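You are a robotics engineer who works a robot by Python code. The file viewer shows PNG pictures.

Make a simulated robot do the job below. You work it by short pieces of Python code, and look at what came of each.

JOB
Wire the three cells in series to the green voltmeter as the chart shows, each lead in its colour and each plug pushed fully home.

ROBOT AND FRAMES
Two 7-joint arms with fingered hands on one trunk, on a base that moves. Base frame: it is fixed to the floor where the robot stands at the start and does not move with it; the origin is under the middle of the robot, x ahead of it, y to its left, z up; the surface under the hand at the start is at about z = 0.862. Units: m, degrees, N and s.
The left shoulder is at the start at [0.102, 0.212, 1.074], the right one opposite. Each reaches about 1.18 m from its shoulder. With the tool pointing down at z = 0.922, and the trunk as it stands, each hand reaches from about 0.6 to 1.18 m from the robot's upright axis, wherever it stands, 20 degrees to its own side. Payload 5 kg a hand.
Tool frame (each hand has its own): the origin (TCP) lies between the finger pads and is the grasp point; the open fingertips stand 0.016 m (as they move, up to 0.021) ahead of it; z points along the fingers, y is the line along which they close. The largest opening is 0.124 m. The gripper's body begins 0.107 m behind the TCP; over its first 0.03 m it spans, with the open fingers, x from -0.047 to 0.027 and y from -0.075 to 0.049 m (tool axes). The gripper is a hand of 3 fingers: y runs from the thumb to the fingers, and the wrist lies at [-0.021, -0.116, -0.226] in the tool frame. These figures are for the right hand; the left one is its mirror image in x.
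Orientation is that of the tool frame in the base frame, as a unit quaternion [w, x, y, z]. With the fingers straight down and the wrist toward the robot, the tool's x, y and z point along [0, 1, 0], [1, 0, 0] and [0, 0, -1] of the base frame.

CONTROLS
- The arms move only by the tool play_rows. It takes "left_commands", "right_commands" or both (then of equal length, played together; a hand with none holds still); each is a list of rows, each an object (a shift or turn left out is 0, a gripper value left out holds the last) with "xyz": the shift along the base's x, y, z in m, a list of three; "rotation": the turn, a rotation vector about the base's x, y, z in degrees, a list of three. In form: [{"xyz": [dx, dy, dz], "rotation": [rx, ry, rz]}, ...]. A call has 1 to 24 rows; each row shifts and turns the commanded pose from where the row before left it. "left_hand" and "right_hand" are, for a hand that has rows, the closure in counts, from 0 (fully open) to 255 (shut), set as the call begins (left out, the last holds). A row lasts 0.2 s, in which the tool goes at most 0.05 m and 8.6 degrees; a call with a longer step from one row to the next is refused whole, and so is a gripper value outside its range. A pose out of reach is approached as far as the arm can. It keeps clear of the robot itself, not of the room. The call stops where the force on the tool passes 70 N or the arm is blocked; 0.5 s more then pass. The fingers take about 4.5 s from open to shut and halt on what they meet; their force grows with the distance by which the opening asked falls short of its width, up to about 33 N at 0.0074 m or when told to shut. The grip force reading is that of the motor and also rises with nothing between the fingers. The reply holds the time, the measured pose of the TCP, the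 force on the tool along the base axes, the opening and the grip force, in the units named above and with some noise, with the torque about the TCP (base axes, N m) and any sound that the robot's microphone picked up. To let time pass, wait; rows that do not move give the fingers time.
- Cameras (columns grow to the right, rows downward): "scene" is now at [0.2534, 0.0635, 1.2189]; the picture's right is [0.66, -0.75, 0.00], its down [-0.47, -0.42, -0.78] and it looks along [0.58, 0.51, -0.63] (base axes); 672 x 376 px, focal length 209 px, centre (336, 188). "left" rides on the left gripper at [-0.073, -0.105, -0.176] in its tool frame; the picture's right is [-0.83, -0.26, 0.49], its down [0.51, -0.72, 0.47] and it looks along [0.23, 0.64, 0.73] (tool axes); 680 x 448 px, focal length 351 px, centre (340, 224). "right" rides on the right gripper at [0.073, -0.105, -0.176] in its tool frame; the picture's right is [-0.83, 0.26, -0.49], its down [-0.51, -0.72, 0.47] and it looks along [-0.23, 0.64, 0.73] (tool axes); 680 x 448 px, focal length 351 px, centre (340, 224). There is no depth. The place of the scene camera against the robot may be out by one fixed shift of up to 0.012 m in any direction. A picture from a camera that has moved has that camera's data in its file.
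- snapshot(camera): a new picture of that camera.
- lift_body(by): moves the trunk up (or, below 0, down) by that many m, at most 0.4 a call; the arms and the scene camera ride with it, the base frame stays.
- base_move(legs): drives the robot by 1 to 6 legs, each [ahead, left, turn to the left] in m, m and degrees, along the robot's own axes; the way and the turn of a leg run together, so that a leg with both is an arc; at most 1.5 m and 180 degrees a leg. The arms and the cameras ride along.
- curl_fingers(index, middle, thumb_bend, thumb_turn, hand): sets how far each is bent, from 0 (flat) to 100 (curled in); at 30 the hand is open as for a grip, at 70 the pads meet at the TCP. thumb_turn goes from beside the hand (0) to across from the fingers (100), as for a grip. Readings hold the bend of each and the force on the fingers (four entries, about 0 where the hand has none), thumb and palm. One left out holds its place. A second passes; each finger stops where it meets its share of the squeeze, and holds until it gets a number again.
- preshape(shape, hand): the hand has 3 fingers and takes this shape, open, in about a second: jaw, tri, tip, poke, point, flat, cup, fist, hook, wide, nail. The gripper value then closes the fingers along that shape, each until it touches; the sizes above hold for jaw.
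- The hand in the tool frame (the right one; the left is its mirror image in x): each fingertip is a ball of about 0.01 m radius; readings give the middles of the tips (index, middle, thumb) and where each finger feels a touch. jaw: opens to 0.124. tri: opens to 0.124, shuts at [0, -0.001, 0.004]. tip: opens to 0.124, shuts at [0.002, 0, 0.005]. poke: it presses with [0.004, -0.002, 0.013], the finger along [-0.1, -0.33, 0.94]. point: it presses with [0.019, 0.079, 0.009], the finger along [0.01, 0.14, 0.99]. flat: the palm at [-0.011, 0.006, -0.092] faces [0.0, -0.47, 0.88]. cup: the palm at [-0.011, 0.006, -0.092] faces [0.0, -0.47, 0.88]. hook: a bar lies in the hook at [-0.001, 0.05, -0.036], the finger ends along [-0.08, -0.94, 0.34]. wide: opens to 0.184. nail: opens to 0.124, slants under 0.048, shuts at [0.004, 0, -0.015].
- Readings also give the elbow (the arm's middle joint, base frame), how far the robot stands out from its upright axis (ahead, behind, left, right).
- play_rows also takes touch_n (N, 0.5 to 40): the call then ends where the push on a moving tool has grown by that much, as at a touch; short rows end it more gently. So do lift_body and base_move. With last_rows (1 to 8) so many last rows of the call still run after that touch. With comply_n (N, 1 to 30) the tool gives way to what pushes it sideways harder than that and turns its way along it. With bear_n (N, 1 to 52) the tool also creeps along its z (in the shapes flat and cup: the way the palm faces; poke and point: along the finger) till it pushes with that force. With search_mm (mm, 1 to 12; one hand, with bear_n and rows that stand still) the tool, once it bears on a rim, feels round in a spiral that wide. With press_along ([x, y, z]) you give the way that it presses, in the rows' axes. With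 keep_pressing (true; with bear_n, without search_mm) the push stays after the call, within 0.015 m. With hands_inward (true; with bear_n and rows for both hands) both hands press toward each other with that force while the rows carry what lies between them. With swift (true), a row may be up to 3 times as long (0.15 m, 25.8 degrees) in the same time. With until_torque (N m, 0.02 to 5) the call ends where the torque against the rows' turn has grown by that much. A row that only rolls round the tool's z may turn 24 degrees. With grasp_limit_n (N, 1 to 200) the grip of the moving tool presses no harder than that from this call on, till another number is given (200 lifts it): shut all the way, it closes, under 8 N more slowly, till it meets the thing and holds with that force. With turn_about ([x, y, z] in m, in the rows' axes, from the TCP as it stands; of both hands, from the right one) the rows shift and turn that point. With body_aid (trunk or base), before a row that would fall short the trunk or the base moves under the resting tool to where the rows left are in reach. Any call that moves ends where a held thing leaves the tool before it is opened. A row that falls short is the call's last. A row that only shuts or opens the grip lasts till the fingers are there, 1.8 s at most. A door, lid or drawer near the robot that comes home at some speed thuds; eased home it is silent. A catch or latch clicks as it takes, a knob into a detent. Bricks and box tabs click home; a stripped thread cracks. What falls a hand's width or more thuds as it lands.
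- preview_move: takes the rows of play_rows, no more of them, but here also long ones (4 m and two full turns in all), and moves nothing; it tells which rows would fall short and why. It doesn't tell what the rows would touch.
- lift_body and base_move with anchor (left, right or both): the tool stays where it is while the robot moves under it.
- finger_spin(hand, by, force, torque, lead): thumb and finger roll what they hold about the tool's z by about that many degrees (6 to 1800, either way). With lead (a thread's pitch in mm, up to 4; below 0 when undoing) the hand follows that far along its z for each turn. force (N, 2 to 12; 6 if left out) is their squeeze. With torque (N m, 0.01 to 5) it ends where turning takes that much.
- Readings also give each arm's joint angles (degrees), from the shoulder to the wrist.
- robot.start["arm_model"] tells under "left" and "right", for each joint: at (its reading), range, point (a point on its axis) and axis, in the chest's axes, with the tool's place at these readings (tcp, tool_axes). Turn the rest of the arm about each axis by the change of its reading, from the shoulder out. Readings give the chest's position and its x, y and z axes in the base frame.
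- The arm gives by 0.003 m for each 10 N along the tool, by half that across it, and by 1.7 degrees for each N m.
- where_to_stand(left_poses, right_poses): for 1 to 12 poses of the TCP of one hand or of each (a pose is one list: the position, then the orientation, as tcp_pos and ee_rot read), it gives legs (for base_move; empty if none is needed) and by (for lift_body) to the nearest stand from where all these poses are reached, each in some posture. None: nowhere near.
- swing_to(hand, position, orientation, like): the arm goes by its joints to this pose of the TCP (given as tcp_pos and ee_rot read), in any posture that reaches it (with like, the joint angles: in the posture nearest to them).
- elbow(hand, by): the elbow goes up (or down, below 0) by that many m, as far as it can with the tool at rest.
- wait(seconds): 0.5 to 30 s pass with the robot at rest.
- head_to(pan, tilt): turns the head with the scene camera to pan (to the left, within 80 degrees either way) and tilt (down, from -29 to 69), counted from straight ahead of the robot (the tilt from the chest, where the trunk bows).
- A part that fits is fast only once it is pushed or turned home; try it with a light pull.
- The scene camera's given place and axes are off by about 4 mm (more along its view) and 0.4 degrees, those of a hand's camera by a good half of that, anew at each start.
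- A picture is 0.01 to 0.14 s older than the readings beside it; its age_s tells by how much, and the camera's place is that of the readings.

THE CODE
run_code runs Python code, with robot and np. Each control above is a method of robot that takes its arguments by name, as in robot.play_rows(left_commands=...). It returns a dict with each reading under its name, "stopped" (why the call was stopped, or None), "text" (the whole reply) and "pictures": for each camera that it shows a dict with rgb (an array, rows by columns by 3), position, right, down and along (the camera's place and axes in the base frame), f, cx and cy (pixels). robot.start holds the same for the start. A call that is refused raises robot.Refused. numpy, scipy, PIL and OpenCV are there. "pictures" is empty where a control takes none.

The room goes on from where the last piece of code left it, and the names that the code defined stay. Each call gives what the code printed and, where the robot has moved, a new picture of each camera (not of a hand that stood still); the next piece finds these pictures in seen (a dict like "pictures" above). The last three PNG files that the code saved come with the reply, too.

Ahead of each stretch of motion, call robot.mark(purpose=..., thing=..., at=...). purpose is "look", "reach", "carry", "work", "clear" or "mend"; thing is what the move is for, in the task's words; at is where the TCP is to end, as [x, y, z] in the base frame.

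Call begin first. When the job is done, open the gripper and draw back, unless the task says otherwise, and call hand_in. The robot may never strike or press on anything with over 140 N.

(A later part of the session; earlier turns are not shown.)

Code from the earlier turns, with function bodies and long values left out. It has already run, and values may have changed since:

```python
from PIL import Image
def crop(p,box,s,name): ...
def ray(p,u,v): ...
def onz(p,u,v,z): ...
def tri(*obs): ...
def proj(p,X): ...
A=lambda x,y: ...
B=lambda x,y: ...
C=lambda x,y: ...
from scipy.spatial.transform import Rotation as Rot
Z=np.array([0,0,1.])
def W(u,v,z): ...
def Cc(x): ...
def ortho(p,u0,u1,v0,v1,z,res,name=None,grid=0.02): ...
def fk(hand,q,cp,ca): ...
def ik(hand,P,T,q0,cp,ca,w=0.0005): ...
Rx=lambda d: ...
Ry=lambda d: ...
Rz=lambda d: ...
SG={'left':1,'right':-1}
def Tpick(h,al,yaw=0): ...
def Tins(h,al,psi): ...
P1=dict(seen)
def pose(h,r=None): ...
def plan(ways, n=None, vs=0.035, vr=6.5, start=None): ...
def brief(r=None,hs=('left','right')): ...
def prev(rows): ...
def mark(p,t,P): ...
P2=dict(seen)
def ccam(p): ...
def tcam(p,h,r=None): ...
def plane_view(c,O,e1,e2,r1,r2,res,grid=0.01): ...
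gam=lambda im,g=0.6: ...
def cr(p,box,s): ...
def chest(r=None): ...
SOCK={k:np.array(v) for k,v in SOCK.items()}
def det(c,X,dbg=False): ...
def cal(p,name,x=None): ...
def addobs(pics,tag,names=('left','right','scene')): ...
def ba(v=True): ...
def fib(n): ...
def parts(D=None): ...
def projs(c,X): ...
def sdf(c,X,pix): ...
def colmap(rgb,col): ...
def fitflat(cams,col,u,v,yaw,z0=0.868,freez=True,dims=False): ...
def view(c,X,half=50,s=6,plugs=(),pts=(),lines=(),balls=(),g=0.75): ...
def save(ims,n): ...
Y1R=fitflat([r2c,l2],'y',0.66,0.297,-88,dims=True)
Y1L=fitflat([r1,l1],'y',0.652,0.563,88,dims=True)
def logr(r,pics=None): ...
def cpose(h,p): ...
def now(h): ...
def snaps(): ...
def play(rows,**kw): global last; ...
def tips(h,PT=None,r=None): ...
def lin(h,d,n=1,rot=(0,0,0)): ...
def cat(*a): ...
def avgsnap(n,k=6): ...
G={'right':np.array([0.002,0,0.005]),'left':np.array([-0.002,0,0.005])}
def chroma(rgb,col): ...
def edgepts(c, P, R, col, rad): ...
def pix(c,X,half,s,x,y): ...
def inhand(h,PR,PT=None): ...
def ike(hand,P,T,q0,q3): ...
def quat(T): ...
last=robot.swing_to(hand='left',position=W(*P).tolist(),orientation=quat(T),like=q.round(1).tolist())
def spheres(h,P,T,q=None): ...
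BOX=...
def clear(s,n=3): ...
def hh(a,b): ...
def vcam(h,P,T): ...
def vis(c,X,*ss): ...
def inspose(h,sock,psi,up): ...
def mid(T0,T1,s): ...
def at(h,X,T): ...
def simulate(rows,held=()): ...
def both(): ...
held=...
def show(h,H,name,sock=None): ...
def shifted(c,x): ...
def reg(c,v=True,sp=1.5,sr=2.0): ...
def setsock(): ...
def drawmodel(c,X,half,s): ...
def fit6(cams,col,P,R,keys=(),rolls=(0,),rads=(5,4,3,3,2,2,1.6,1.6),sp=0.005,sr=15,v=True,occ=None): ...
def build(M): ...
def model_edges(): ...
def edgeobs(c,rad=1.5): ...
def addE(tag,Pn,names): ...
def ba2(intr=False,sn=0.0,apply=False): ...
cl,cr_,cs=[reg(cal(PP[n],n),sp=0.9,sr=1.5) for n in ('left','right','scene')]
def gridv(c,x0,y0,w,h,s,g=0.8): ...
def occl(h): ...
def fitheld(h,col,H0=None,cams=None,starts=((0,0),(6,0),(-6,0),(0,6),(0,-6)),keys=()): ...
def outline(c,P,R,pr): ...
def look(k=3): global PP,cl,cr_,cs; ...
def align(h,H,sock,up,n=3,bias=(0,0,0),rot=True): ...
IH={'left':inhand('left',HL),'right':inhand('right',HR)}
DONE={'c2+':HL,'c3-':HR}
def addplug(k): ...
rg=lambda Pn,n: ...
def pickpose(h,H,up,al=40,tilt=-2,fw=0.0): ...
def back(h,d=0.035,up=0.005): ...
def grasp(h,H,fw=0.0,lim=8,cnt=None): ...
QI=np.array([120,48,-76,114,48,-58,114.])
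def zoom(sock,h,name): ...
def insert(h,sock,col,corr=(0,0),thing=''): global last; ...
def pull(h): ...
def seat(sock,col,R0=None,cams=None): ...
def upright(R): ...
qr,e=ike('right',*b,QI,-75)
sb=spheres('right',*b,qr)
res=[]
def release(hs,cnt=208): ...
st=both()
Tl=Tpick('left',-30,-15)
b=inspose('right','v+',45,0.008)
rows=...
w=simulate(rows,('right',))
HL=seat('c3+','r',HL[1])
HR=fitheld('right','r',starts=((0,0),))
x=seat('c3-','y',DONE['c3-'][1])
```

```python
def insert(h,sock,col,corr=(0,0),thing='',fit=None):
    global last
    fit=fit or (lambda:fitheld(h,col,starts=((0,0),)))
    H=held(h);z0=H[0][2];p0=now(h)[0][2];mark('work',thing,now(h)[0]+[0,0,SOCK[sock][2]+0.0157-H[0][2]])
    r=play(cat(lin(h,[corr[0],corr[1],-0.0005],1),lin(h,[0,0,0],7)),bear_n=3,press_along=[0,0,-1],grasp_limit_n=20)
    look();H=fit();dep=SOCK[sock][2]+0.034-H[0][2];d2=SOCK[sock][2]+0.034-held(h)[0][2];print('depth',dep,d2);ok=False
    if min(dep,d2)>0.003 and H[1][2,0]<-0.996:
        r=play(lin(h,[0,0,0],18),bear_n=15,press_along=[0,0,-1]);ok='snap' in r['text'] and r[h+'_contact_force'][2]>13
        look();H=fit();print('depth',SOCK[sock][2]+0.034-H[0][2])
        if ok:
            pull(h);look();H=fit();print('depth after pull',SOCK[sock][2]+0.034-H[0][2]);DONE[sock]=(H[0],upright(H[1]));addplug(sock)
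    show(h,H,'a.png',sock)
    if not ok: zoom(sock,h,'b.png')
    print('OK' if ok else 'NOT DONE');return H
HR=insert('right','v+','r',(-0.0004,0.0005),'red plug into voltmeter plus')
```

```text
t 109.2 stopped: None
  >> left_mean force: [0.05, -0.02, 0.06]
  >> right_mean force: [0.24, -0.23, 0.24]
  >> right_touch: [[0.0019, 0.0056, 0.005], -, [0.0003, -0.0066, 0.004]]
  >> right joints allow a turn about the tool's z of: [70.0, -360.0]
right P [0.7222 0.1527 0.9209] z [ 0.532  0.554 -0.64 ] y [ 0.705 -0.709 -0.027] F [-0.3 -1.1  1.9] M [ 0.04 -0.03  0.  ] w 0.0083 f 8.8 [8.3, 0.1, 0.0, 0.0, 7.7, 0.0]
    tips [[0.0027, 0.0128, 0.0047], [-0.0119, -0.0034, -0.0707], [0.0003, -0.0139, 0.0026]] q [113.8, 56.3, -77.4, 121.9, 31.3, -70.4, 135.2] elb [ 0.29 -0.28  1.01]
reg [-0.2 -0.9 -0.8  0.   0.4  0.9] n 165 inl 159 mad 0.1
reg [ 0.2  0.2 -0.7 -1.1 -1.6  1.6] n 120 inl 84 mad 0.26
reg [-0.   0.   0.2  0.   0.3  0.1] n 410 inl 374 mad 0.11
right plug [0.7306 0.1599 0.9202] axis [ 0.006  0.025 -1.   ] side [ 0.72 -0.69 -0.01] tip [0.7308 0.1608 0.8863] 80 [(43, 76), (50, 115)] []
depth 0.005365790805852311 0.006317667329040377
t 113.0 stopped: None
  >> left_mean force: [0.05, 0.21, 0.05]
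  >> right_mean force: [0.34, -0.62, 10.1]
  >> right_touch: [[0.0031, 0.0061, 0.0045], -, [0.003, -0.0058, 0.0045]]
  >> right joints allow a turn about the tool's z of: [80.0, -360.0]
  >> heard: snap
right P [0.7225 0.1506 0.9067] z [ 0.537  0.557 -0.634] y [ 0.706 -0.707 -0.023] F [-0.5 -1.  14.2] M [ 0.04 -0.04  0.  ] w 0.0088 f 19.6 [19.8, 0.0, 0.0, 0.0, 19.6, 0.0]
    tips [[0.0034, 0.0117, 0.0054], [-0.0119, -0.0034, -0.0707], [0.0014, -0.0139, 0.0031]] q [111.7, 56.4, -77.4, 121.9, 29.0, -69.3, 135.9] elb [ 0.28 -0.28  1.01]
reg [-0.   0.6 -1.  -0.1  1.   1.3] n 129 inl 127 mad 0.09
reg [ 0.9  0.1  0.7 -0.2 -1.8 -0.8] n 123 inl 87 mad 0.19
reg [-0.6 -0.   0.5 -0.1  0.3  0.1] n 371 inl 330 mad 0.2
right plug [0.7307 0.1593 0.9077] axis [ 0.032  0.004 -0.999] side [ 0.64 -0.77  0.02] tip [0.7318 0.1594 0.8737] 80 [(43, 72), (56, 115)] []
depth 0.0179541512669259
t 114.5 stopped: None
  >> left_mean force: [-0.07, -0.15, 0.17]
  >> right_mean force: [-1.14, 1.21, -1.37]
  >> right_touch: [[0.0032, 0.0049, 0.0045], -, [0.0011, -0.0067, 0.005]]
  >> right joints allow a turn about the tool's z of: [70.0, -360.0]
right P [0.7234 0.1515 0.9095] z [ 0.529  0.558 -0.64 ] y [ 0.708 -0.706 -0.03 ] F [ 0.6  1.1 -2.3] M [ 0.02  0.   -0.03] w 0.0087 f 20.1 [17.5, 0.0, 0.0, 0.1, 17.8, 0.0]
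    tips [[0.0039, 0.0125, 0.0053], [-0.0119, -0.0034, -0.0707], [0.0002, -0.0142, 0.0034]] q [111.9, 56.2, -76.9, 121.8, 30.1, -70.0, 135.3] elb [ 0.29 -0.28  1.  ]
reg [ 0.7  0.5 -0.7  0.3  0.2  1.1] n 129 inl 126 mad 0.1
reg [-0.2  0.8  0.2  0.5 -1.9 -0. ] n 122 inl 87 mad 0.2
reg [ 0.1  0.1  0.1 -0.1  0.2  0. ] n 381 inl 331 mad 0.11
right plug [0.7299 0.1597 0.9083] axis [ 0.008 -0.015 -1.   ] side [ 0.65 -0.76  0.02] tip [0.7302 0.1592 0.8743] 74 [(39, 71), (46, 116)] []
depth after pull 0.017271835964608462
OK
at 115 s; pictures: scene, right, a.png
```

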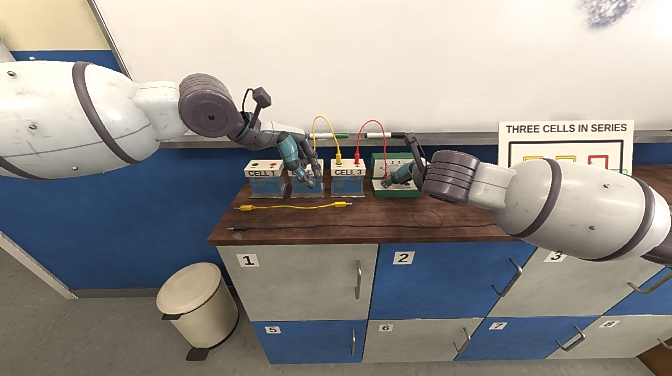

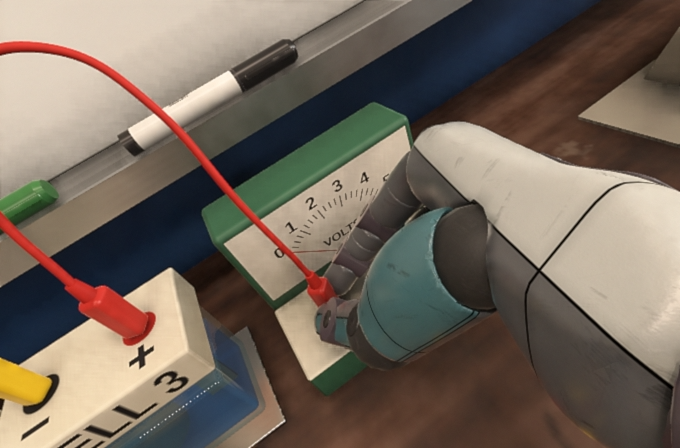

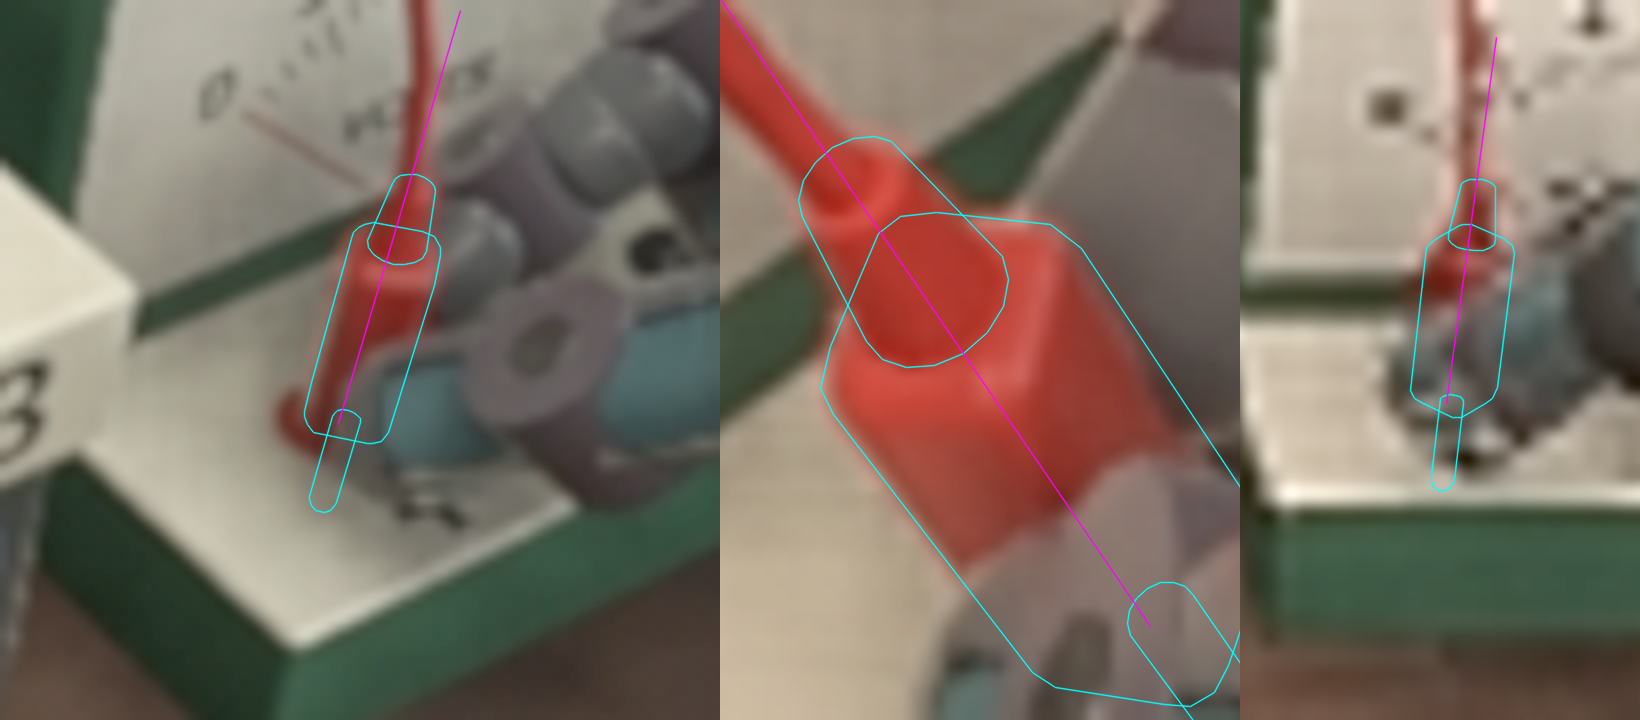

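```python
Y1R=fit6([cl,rg(P2,'right'),rg(P2,'left')],'y',*Y1R)
Y1L=fit6([rg(P1,'right'),rg(P1,'left'),cs],'y',*Y1L)
for h,H in(('right',Y1R),('left',Y1L)):
    for tilt in(-2,-4):
        g=pickpose(h,H,0,tilt=tilt);print(clear(spheres(h,*g),4),clear(spheres(h,g[0]+[0,0,0.02],g[1]),3))
save([view(cl,Y1R[0],40,7,plugs=[Y1R]),view(cs,(Y1L[0]+Y1R[0])/2,70,4,plugs=[Y1L,Y1R])],'a.png')
for psi in (16,22,28):
    a=inspose('right','c2-',psi,-0.018)
    for q3 in (-100,-85):
        q,e=ike('right',*a,np.array([135,18,q3,106,42,-107,165.]),q3);print(psi,q.round(),round(e,3),clear(spheres('right',*a),3))
```

```text
plug [0.6601 0.2991 0.8685] axis [ 0.057 -0.998 -0.013] side [1.   0.06 0.04] tip [0.662  0.2652 0.8681] 295 [(94, 94), (152, 192), (75, 76)] []
plug [0.6477 0.5661 0.8675] axis [-0.05   0.999 -0.   ] side [-1.   -0.05 -0.  ] tip [0.646  0.6    0.8675] 169 [(84, 84), (73, 79), (32, 32)] []
right yaw 3.3 pitch 0.7
[(0.001, 'c2', 6), (0.003, 'top', 0), (0.004, 'c3', 3), (0.03, 'pc2+', 6)] [(0.002, 'c2', 5), (0.004, 'c3', 3), (0.023, 'top', 0)]
right yaw 3.3 pitch 0.7
[(0.003, 'c2', 5), (0.003, 'top', 0), (0.005, 'c3', 3), (0.033, 'pc2+', 5)] [(0.004, 'c2', 5), (0.005, 'c3', 3), (0.023, 'top', 0)]
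left yaw 2.9 pitch 0.0
[(0.003, 'top', 0), (0.005, 'c1', 5), (0.036, 'c2', 5), (0.109, 'tray', 6)] [(0.005, 'c1', 5), (0.023, 'top', 0), (0.036, 'c2', 5)]
left yaw 2.9 pitch 0.0
[(0.003, 'top', 0), (0.007, 'c1', 5), (0.036, 'c2', 5), (0.111, 'pc2+', 17)] [(0.008, 'c1', 5), (0.023, 'top', 0), (0.037, 'c2', 5)]
16 [ 134.   11.  -93.  100.   42. -110.  172.] 0.001 [(0.004, 'pc2+', 2), (0.006, 'wc2+', 3), (0.008, 'c2', 11)]
16 [ 126.   11.  -85.  100.   34. -115.  165.] 0.0 [(0.004, 'pc2+', 2), (0.006, 'wc2+', 3), (0.008, 'c2', 11)]
22 [ 138.   13.  -98.  103.   45. -102.  172.] 0.0 [(0.001, 'pc2+', 2), (0.001, 'wc2+', 3), (0.008, 'c2', 11)]
22 [ 126.   14.  -85.  103.   33. -110.  162.] 0.0 [(0.001, 'pc2+', 2), (0.001, 'wc2+', 3), (0.008, 'c2', 11)]
28 [ 140.   16. -100.  105.   45.  -96.  169.] 0.0 [(-0.005, 'wc2+', 3), (-0.001, 'pc2+', 2), (0.008, 'c2', 11)]
28 [ 126.   16.  -85.  105.   33. -105.  158.] 0.0 [(-0.005, 'wc2+', 3), (-0.001, 'pc2+', 2), (0.008, 'c2', 11)]
at 115 s; pictures: a.png
```

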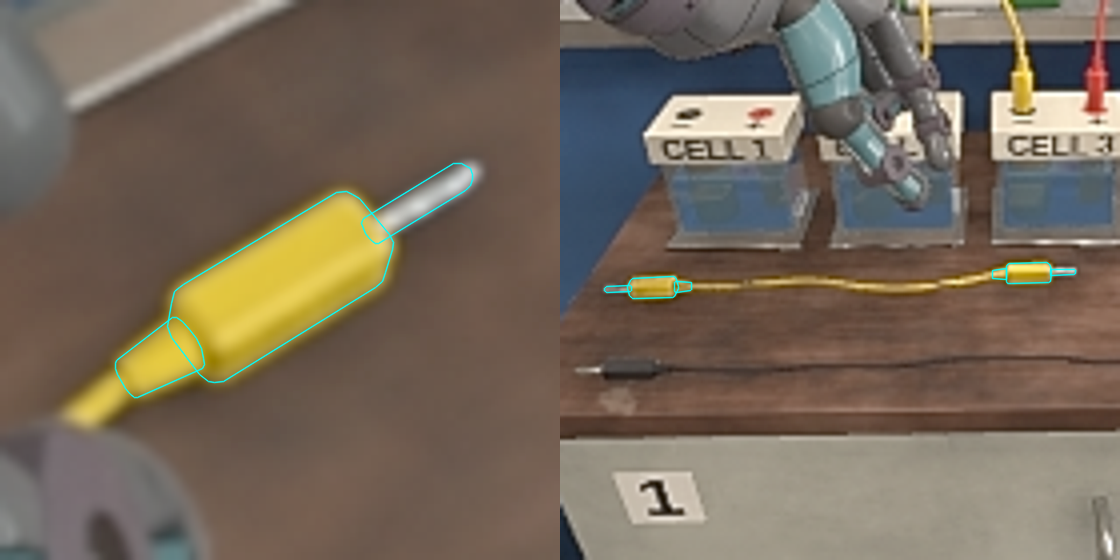

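```python
def pickpose(h,H,up,al=40,tilt=-2,fw=0.0,dyaw=0):
    a=H[1][:,0];yaw=np.degrees(np.arctan2(a[1],a[0]))-SG[h]*90;pitch=np.degrees(np.arcsin(-a[2]))
    T=Rz(yaw+dyaw)@Ry(tilt)@Tpick(h,al-pitch);X=H[0]+a*fw;X=np.array([X[0],X[1],0.875+up]);print(h,'yaw',round(yaw,1),'pitch',round(pitch,1))
    return X-T@G[h],T
st=both();g=pickpose('left',Y1L,0.018,tilt=-2.5,dyaw=-2);g=(g[0]-[0.002,0,0],g[1]);Tr=Tpick('right',-25,15)
rows=plan({'left':[at('left',[0.615,0.41,0.975],mid(st['left'][1],g[1],0.2)),at('left',[0.622,0.53,0.935],mid(st['left'][1],g[1],0.8)),g],
           'right':[back('right'),at('right',[0.65,0.18,0.965],mid(st['right'][1],Tr,0.6)),at('right',[0.62,0.25,0.965],Tr)]},start=st,vs=0.028,vr=7.5)
w=simulate(rows);x=prev(rows)
assert x['text'].startswith('every row') and w['hh'][0]>0.02
mark('clear','red plug in voltmeter plus',back('right')[0]);release(['right'],210)
mark('reach','yellow lead plug',g[0]-[0,0,0.018]);r=play(rows,left_hand=210)
look();Y1L=fit6([cl,rg(P1,'right')],'y',*Y1L);tp=tips('left');print(tp,clear(spheres('left',*now('left'))));m=tp[[0,2]].mean(0)
save([view(cl,m,60,6,plugs=[Y1L],balls=[(tp[0],.009),(tp[2],.009)]),view(cr_,m+[0.03,-0.05,0.05],90,4)],'a.png')
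```

```text
left yaw 2.9 pitch 0.0
{('right', 'pv+'): (0.002, 11, 0), ('right', 'wv+'): (0.006, 11, 0), ('right', 'm'): (0.013, 11, 0), ('right', 'mp'): (0.013, 3, 0), 'hh': (0.121, (22, 11), 12), ('left', 'c1'): (0.01, 5, 12), ('left', 'top'): (0.021, 0, 12)}
13 rows: every row is in reach
left fingertips at the last pose, as now bent (base frame): [[0.434, 0.761, 0.893], [0.417, 0.725, 0.949], [0.392, 0.746, 0.894]]
right fingertips at the last pose, as now bent (base frame): [[0.505, 0.457, 0.968], [0.52, 0.41, 1.029], [0.487, 0.438, 0.968]]
t 116.2 stopped: None
  >> right joints allow a turn about the tool's z of: [70.0, -360.0]
right P [0.7235 0.1512 0.9097] z [ 0.53   0.556 -0.641] y [ 0.707 -0.707 -0.029] F [-0.  -0.3  0.1] M [0.01 0.01 0.02] w 0.0232 f 0.1 [0.1, 0.1, 0.0, 0.0, 0.0, 0.1]
    tips [[0.0023, 0.0199, 0.0054], [-0.0117, -0.0036, -0.0598], [-0.0001, -0.0211, 0.0032]] q [111.9, 56.2, -76.9, 121.8, 30.0, -70.0, 135.3] elb [ 0.29 -0.28  1.  ]
t 119.3 stopped: None
  >> left joints allow a turn about the tool's z of: [210.0, -100.0]
  >> right joints allow a turn about the tool's z of: [130.0, -210.0]
left P [0.6477 0.5625 0.8978] z [ 0.02   0.64  -0.768] y [0.999 0.016 0.039] F [-0.1  0.7  0.2] M [0.03 0.02 0.  ] w 0.0233 f 0.1 [0.1, 0.0, 0.0, 0.0, 0.1, 0.0]
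    tips [[-0.0014, 0.0212, 0.0052], [0.0127, -0.0044, -0.0571], [-0.0002, -0.0224, 0.0034]] q [148.5, 43.5, -115.5, 119.1, 49.9, -96.8, 63.4] elb [0.36 0.83 1.2 ]
right P [0.6221 0.2454 0.9689] z [-0.108  0.417 -0.902] y [0.965 0.261 0.005] F [-0.1  0.7 -0.3] M [-0.03 -0.03  0.  ] w 0.0233 f 0.1 [0.1, 0.1, 0.1, 0.1, 0.0, 0.0]
    tips [[0.0023, 0.0199, 0.0054], [-0.0126, -0.0039, -0.0572], [-0.0001, -0.0211, 0.0032]] q [127.4, 53.7, -79.3, 116.7, 80.5, -58.1, 59.6] elb [ 0.31 -0.27  1.09]
reg [-0.2  0.6 -0.8 -0.1  1.3  0.3] n 72 inl 56 mad 0.27
reg [ 0.2 -1.  -0.1 -1.3 -1.4  0.7] n 339 inl 329 mad 0.1
reg [-0.4 -0.1  0.3  0.1  0.3  0.2] n 357 inl 322 mad 0.11
plug [0.6475 0.5663 0.8681] axis [-0.046  0.999 -0.005] side [-1.   -0.05 -0.01] tip [0.646  0.6002 0.8679] 187 [(118, 118), (84, 84)] []
[[0.6687 0.5652 0.8941]
 [0.6413 0.5358 0.95  ]
 [0.6251 0.5644 0.8946]] [(0.008, 'c1', 5), (0.021, 'top', 0), (0.034, 'c2', 5)]
at 119 s; pictures: scene, right, left, a.png
```

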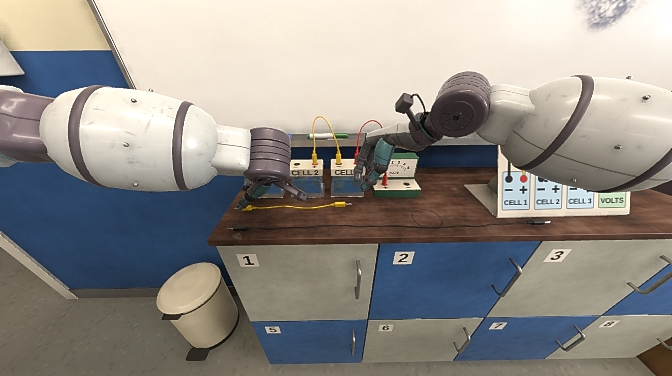

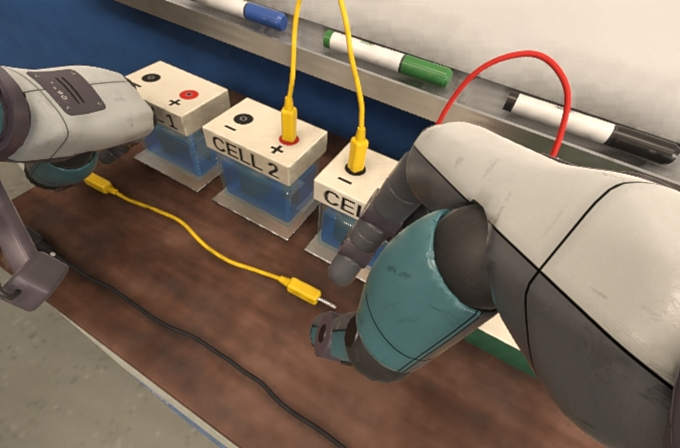

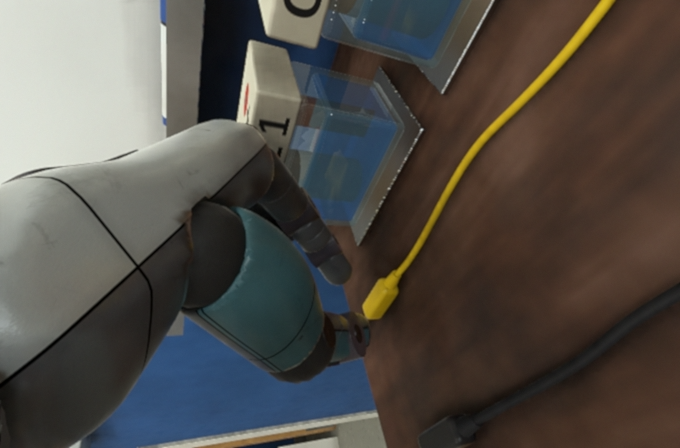

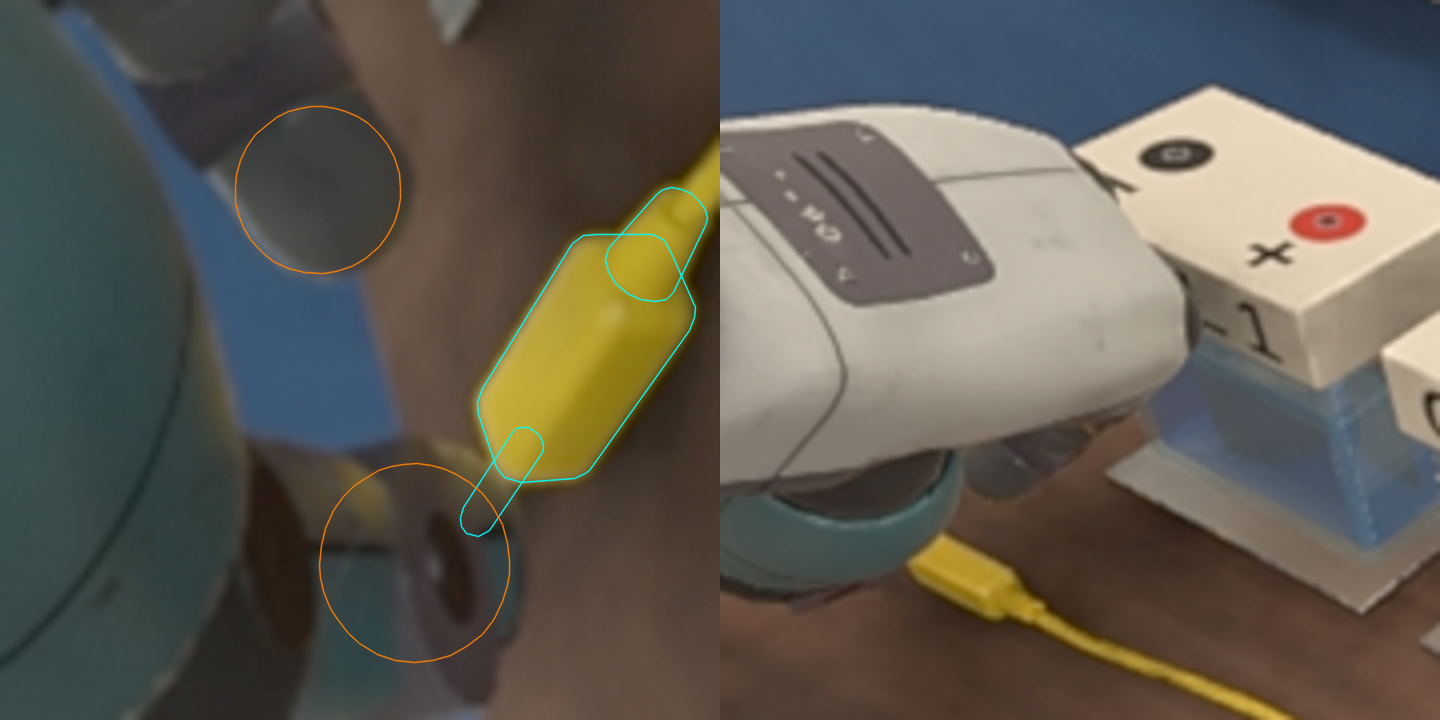

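```python
r=grasp('left',(Y1L[0]-[0.0005,0,0],Y1L[1]))
look();HL=fitheld('left','y',H0=Y1L,starts=((0,0),));IH['left']=inhand('left',HL);print(IH['left'])
m=tips('left')[[0,2]].mean(0);save([view(cl,m,50,7,plugs=[HL]),view(cr_,m,50,7,plugs=[HL])],'a.png')
assert 0.005<r['left_grip_width']<0.013 and r['left_finger forces'][4]>4
st=both();T=Tpick('left',-30);e=at('left',[0.585,0.575,0.912],T)
rows=plan({'left':[(st['left'][0]+[-0.005,-0.001,0.016],mid(st['left'][1],T,0.05)),e]},start=st)
w=simulate(rows,('left',));x=prev(rows)
assert x['text'].startswith('every row')
mark('carry','yellow lead plug',e[0])
r=play(rows,grasp_limit_n=20)
look();HL=fitheld('left','y');IH['left']=inhand('left',HL);print(IH['left']);show('left',HL,'b.png')
Image.fromarray(PP['right']['rgb']).save('c.png')
```

```text
d [ 0.0001  0.0015 -0.0134]
t 121.8 stopped: stopped in row 10 (left hand): the force on the tool changed by as much as was asked; the commanded pose now lies on the row's line, as far along as the tool got
  >> left_touch: [-, -, [-0.0038, -0.0258, 0.0175]]
  >> left joints allow a turn about the tool's z of: [220.0, -100.0]
  >> stopped in row 10 (left hand): the force on the tool changed by as much as was asked; the commanded pose now lies on the row's line, as far along as the tool got
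left P [0.6474 0.5647 0.8785] z [ 0.022  0.641 -0.767] y [0.999 0.013 0.04 ] F [ 0.1 -0.4  0.1] M [ 0.04  0.05 -0.03] w 0.0214 f 0.1 [0.1, 0.1, 0.1, 0.0, 1.4, 0.0]
    tips [[-0.0014, 0.0212, 0.0052], [0.0127, -0.0044, -0.0571], [0.0006, -0.0217, 0.0039]] q [146.7, 43.6, -115.8, 119.1, 48.1, -96.4, 64.2] elb [0.36 0.83 1.19]
[[0.6673 0.5674 0.8746]
 [0.6244 0.5674 0.8752]]
t 124.1 stopped: None
  >> left_mean force: [0.88, 0.51, 3.35]
  >> left_touch: [[-0.0041, 0.0104, 0.0094], -, [0.0002, -0.0055, 0.0039]]
  >> right_mean force: [-0.02, 0.09, 0.02]
  >> left joints allow a turn about the tool's z of: [220.0, -100.0]
left P [0.6477 0.5646 0.8789] z [ 0.025  0.64  -0.768] y [0.999 0.014 0.045] F [1.  0.5 4.1] M [ 0.03 -0.07 -0.01] w 0.0067 f 8.1 [11.0, 0.0, 0.1, 0.0, 7.3, 0.0]
    tips [[-0.0026, 0.013, 0.0056], [0.0126, -0.0043, -0.0712], [0.0015, -0.0141, 0.0032]] q [146.7, 43.6, -115.8, 119.2, 47.9, -96.5, 64.4] elb [0.36 0.83 1.19]
[[0.6597 0.5654 0.8735]
 [0.6324 0.5666 0.8768]]
reg [ 0.1 -0.3 -1.8 -0.3 -1.5 -0.1] n 41 inl 24 mad 0.46
reg [-0.4 -0.7  0.2  0.6 -1.5  1. ] n 346 inl 337 mad 0.1
reg [-0.  -0.   0.1  0.2  0.2  0. ] n 373 inl 331 mad 0.11
left plug [0.6483 0.5667 0.8666] axis [-0.082  0.994  0.077] side [-1.   -0.09  0.04] tip [0.6455 0.6005 0.8692] 82 [(71, 125), (22, 78)] []
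(array([-0.0055,  0.0013,  0.0114]), array([[ 0.8149, -0.0004,  0.5796],
       [-0.0665, -0.9935,  0.0928],
       [ 0.5758, -0.1141, -0.8096]]))
{('left', 'c1'): (0.014, 5, 0), ('left', 'top'): (0.015, 30, 10), 'hh': (0.128, (22, 12), 0)}
12 rows: every row is in reach
left fingertips at the last pose, as now bent (base frame): [[0.364, 0.746, 0.911], [0.331, 0.788, 0.97], [0.337, 0.741, 0.911]]
t 127.0 stopped: None
  >> left_touch: [[-0.0016, 0.0063, 0.0054], -, [-0.0009, -0.0052, 0.0035]]
  >> left joints allow a turn about the tool's z of: [210.0, -150.0]
left P [0.5854 0.582  0.9151] z [ 0.003 -0.494 -0.87 ] y [1.    0.003 0.002] F [ 0.1  0.9 -0.1] M [ 0.    0.   -0.04] w 0.0063 f 9.5 [12.3, 0.0, 0.0, 0.1, 12.3, 0.1]
    tips [[-0.0033, 0.0129, 0.0052], [0.0121, -0.003, -0.0712], [-0.0001, -0.013, 0.0022]] q [140.6, 80.2, -101.8, 123.1, 82.8, -45.0, 57.4] elb [0.12 0.98 1.1 ]
reg [-0.5  1.1  0.  -1.6  0.7  1.1] n 418 inl 411 mad 0.11
reg [-0.4 -0.6  0.2  0.5 -1.6  1.1] n 346 inl 338 mad 0.1
reg [-0.2 -0.   0.2  0.5  0.3 -0.1] n 497 inl 445 mad 0.11
left plug [0.5866 0.5723 0.9096] axis [ 0.002  0.359 -0.933] side [-1.    0.05  0.02] tip [0.5867 0.5845 0.8779] 106 [(62, 118), (57, 82)] []
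left plug [0.5866 0.5723 0.9096] axis [-0.002  0.363 -0.932] side [-1.    0.05  0.02] tip [0.5866 0.5847 0.8779] 105 [(62, 118), (58, 82)] []
left plug [0.5866 0.5723 0.9096] axis [-0.     0.36  -0.933] side [-1.    0.05  0.02] tip [0.5866 0.5846 0.8779] 105 [(62, 118), (57, 82)] []
(array([-0.0055,  0.0007,  0.009 ]), array([[ 0.7721,  0.0361,  0.6345],
       [ 0.0005, -0.9984,  0.0562],
       [ 0.6355, -0.043 , -0.7709]]))
at 128 s; pictures: scene, left, a.png, b.png, c.png
```

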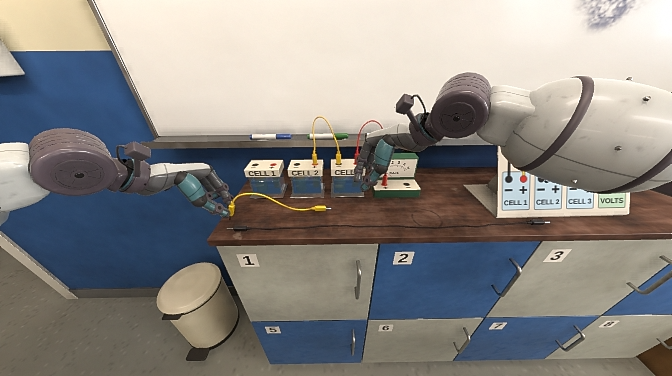

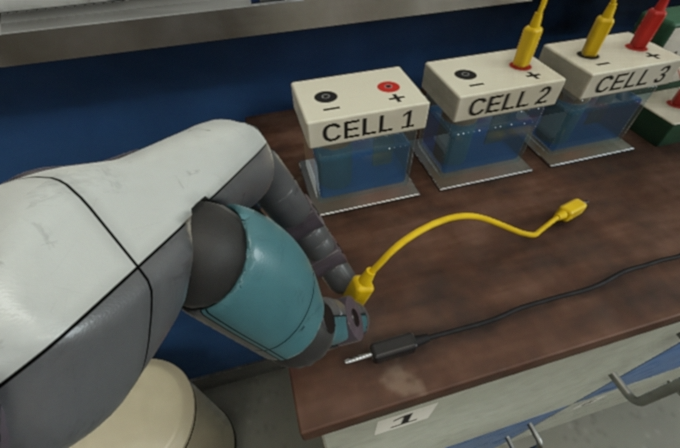

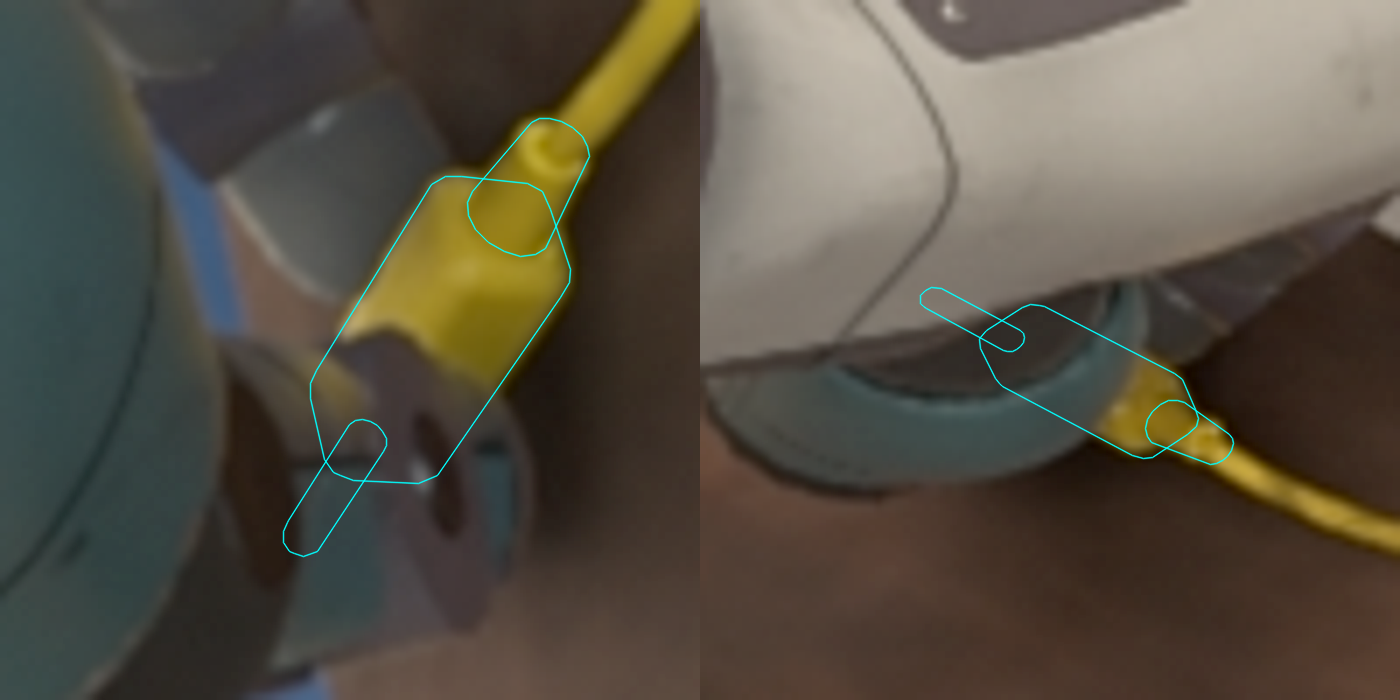

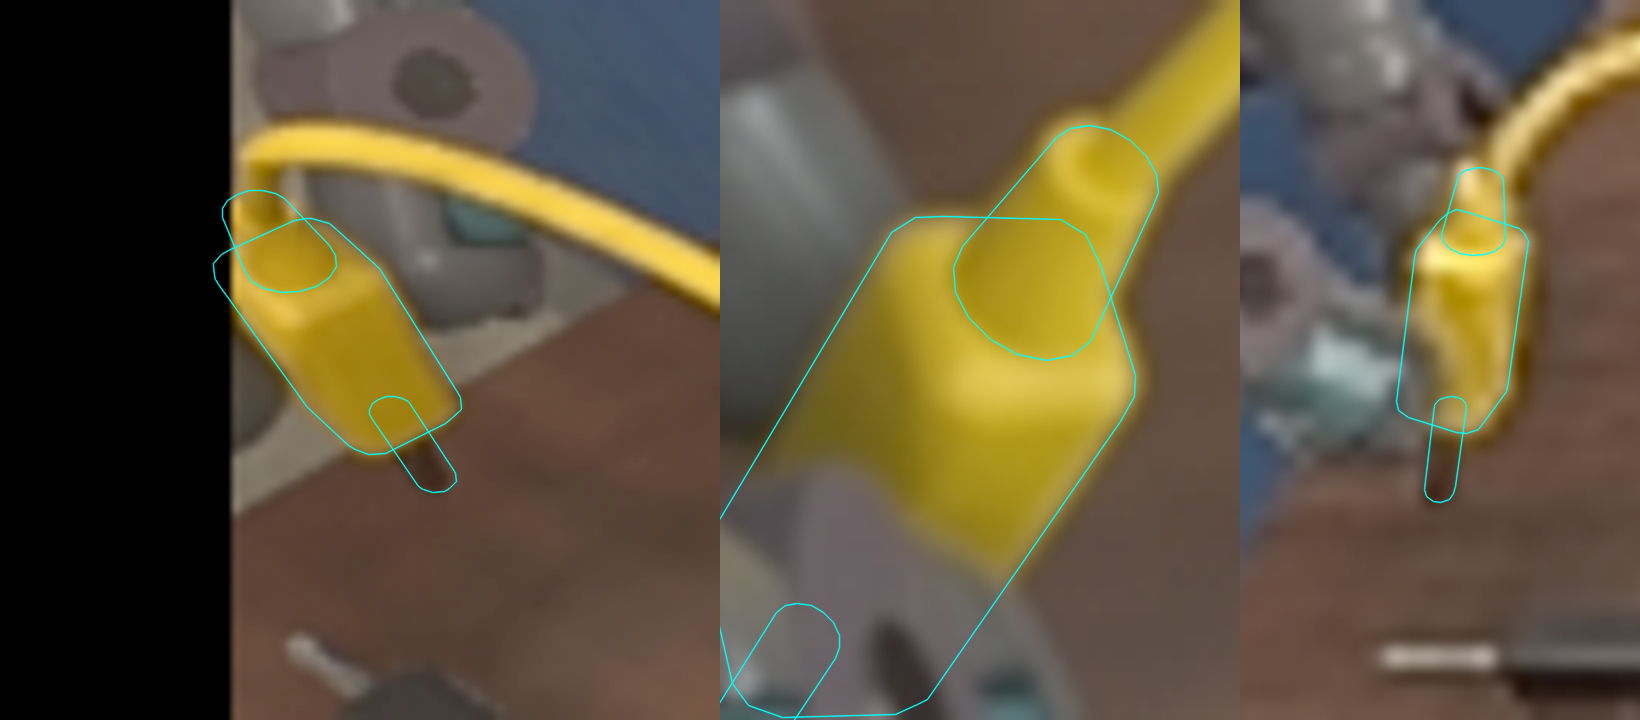

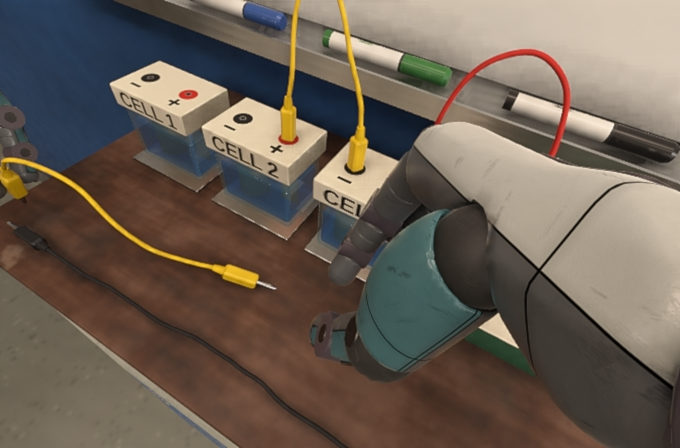

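```python
X,e=tri((cr_,241,277),(cl,573,210));print(X,e)
Y1R=fit6([cl,cr_],'y',X,Rz(-75),rads=(8,7,6,5,4,4,3,3,2,2,2,1.6,1.6))
g=pickpose('right',Y1R,0.018);st=both()
rows=plan({'right':[g]},start=st,vr=7.5);w=simulate(rows);x=prev(rows)
assert x['text'].startswith('every row') and w['hh'][0]>0.02
mark('reach','yellow lead plug',g[0]-[0,0,0.018])
c0=cr_;r=play(rows)
look();Y1R=fit6([cl,cr_,c0],'y',*Y1R);tp=tips('right');print(tp);m=tp[[0,2]].mean(0)
save([view(cr_,m,60,6,plugs=[Y1R],balls=[(tp[0],.009),(tp[2],.009)]),view(cl,m,60,6,plugs=[Y1R],balls=[(tp[0],.009),(tp[2],.009)])],'a.png')
```

```text
[0.6386 0.354  0.872 ] [0.0004, 0.0004]
plug [0.6389 0.355  0.872 ] axis [ 0.335 -0.902 -0.273] side [0.94 0.34 0.02] tip [0.6503 0.3243 0.8627] 151 [(66, 70), (102, 106)] []
right yaw 20.4 pitch 15.8
{'hh': (0.118, (22, 22), 7), ('right', 'top'): (0.021, 0, 7)}
8 rows: every row is in reach
right fingertips at the last pose, as now bent (base frame): [[0.492, 0.566, 0.894], [0.465, 0.558, 0.956], [0.461, 0.538, 0.895]]
t 129.6 stopped: None
  >> left_touch: [[-0.0032, 0.0061, 0.005], -, [-0.0011, -0.0058, 0.0051]]
  >> right joints allow a turn about the tool's z of: [130.0, -220.0]
right P [0.6372 0.3555 0.8979] z [ 0.172 -0.369 -0.913] y [0.937 0.348 0.036] F [ 0.4  0.4 -0.5] M [0.   0.01 0.01] w 0.0233 f 0.0 [0.0, 0.1, 0.0, 0.0, 0.0, 0.0]
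    tips [[0.0023, 0.0199, 0.0054], [-0.0126, -0.0039, -0.0572], [-0.0001, -0.0211, 0.0032]] q [137.8, 22.8, -97.6, 112.7, 53.5, -88.8, 63.3] elb [ 0.44 -0.06  1.16]
reg [-0.4  1.2 -0.  -1.5  0.7  0.8] n 308 inl 294 mad 0.11
reg [-0.5 -1.   0.2 -0.7  0.9 -0.6] n 198 inl 194 mad 0.11
reg [-0.1  0.1  0.   0.4  0.3  0.1] n 188 inl 170 mad 0.1
plug [0.639  0.355  0.8715] axis [ 0.332 -0.909 -0.253] side [0.94 0.33 0.04] tip [0.6502 0.3241 0.8629] 227 [(66, 72), (97, 115), (103, 106)] []
[[0.6566 0.3638 0.8936]
 [0.6281 0.3658 0.956 ]
 [0.6186 0.3481 0.8951]]
at 130 s; pictures: scene, right, a.png
```

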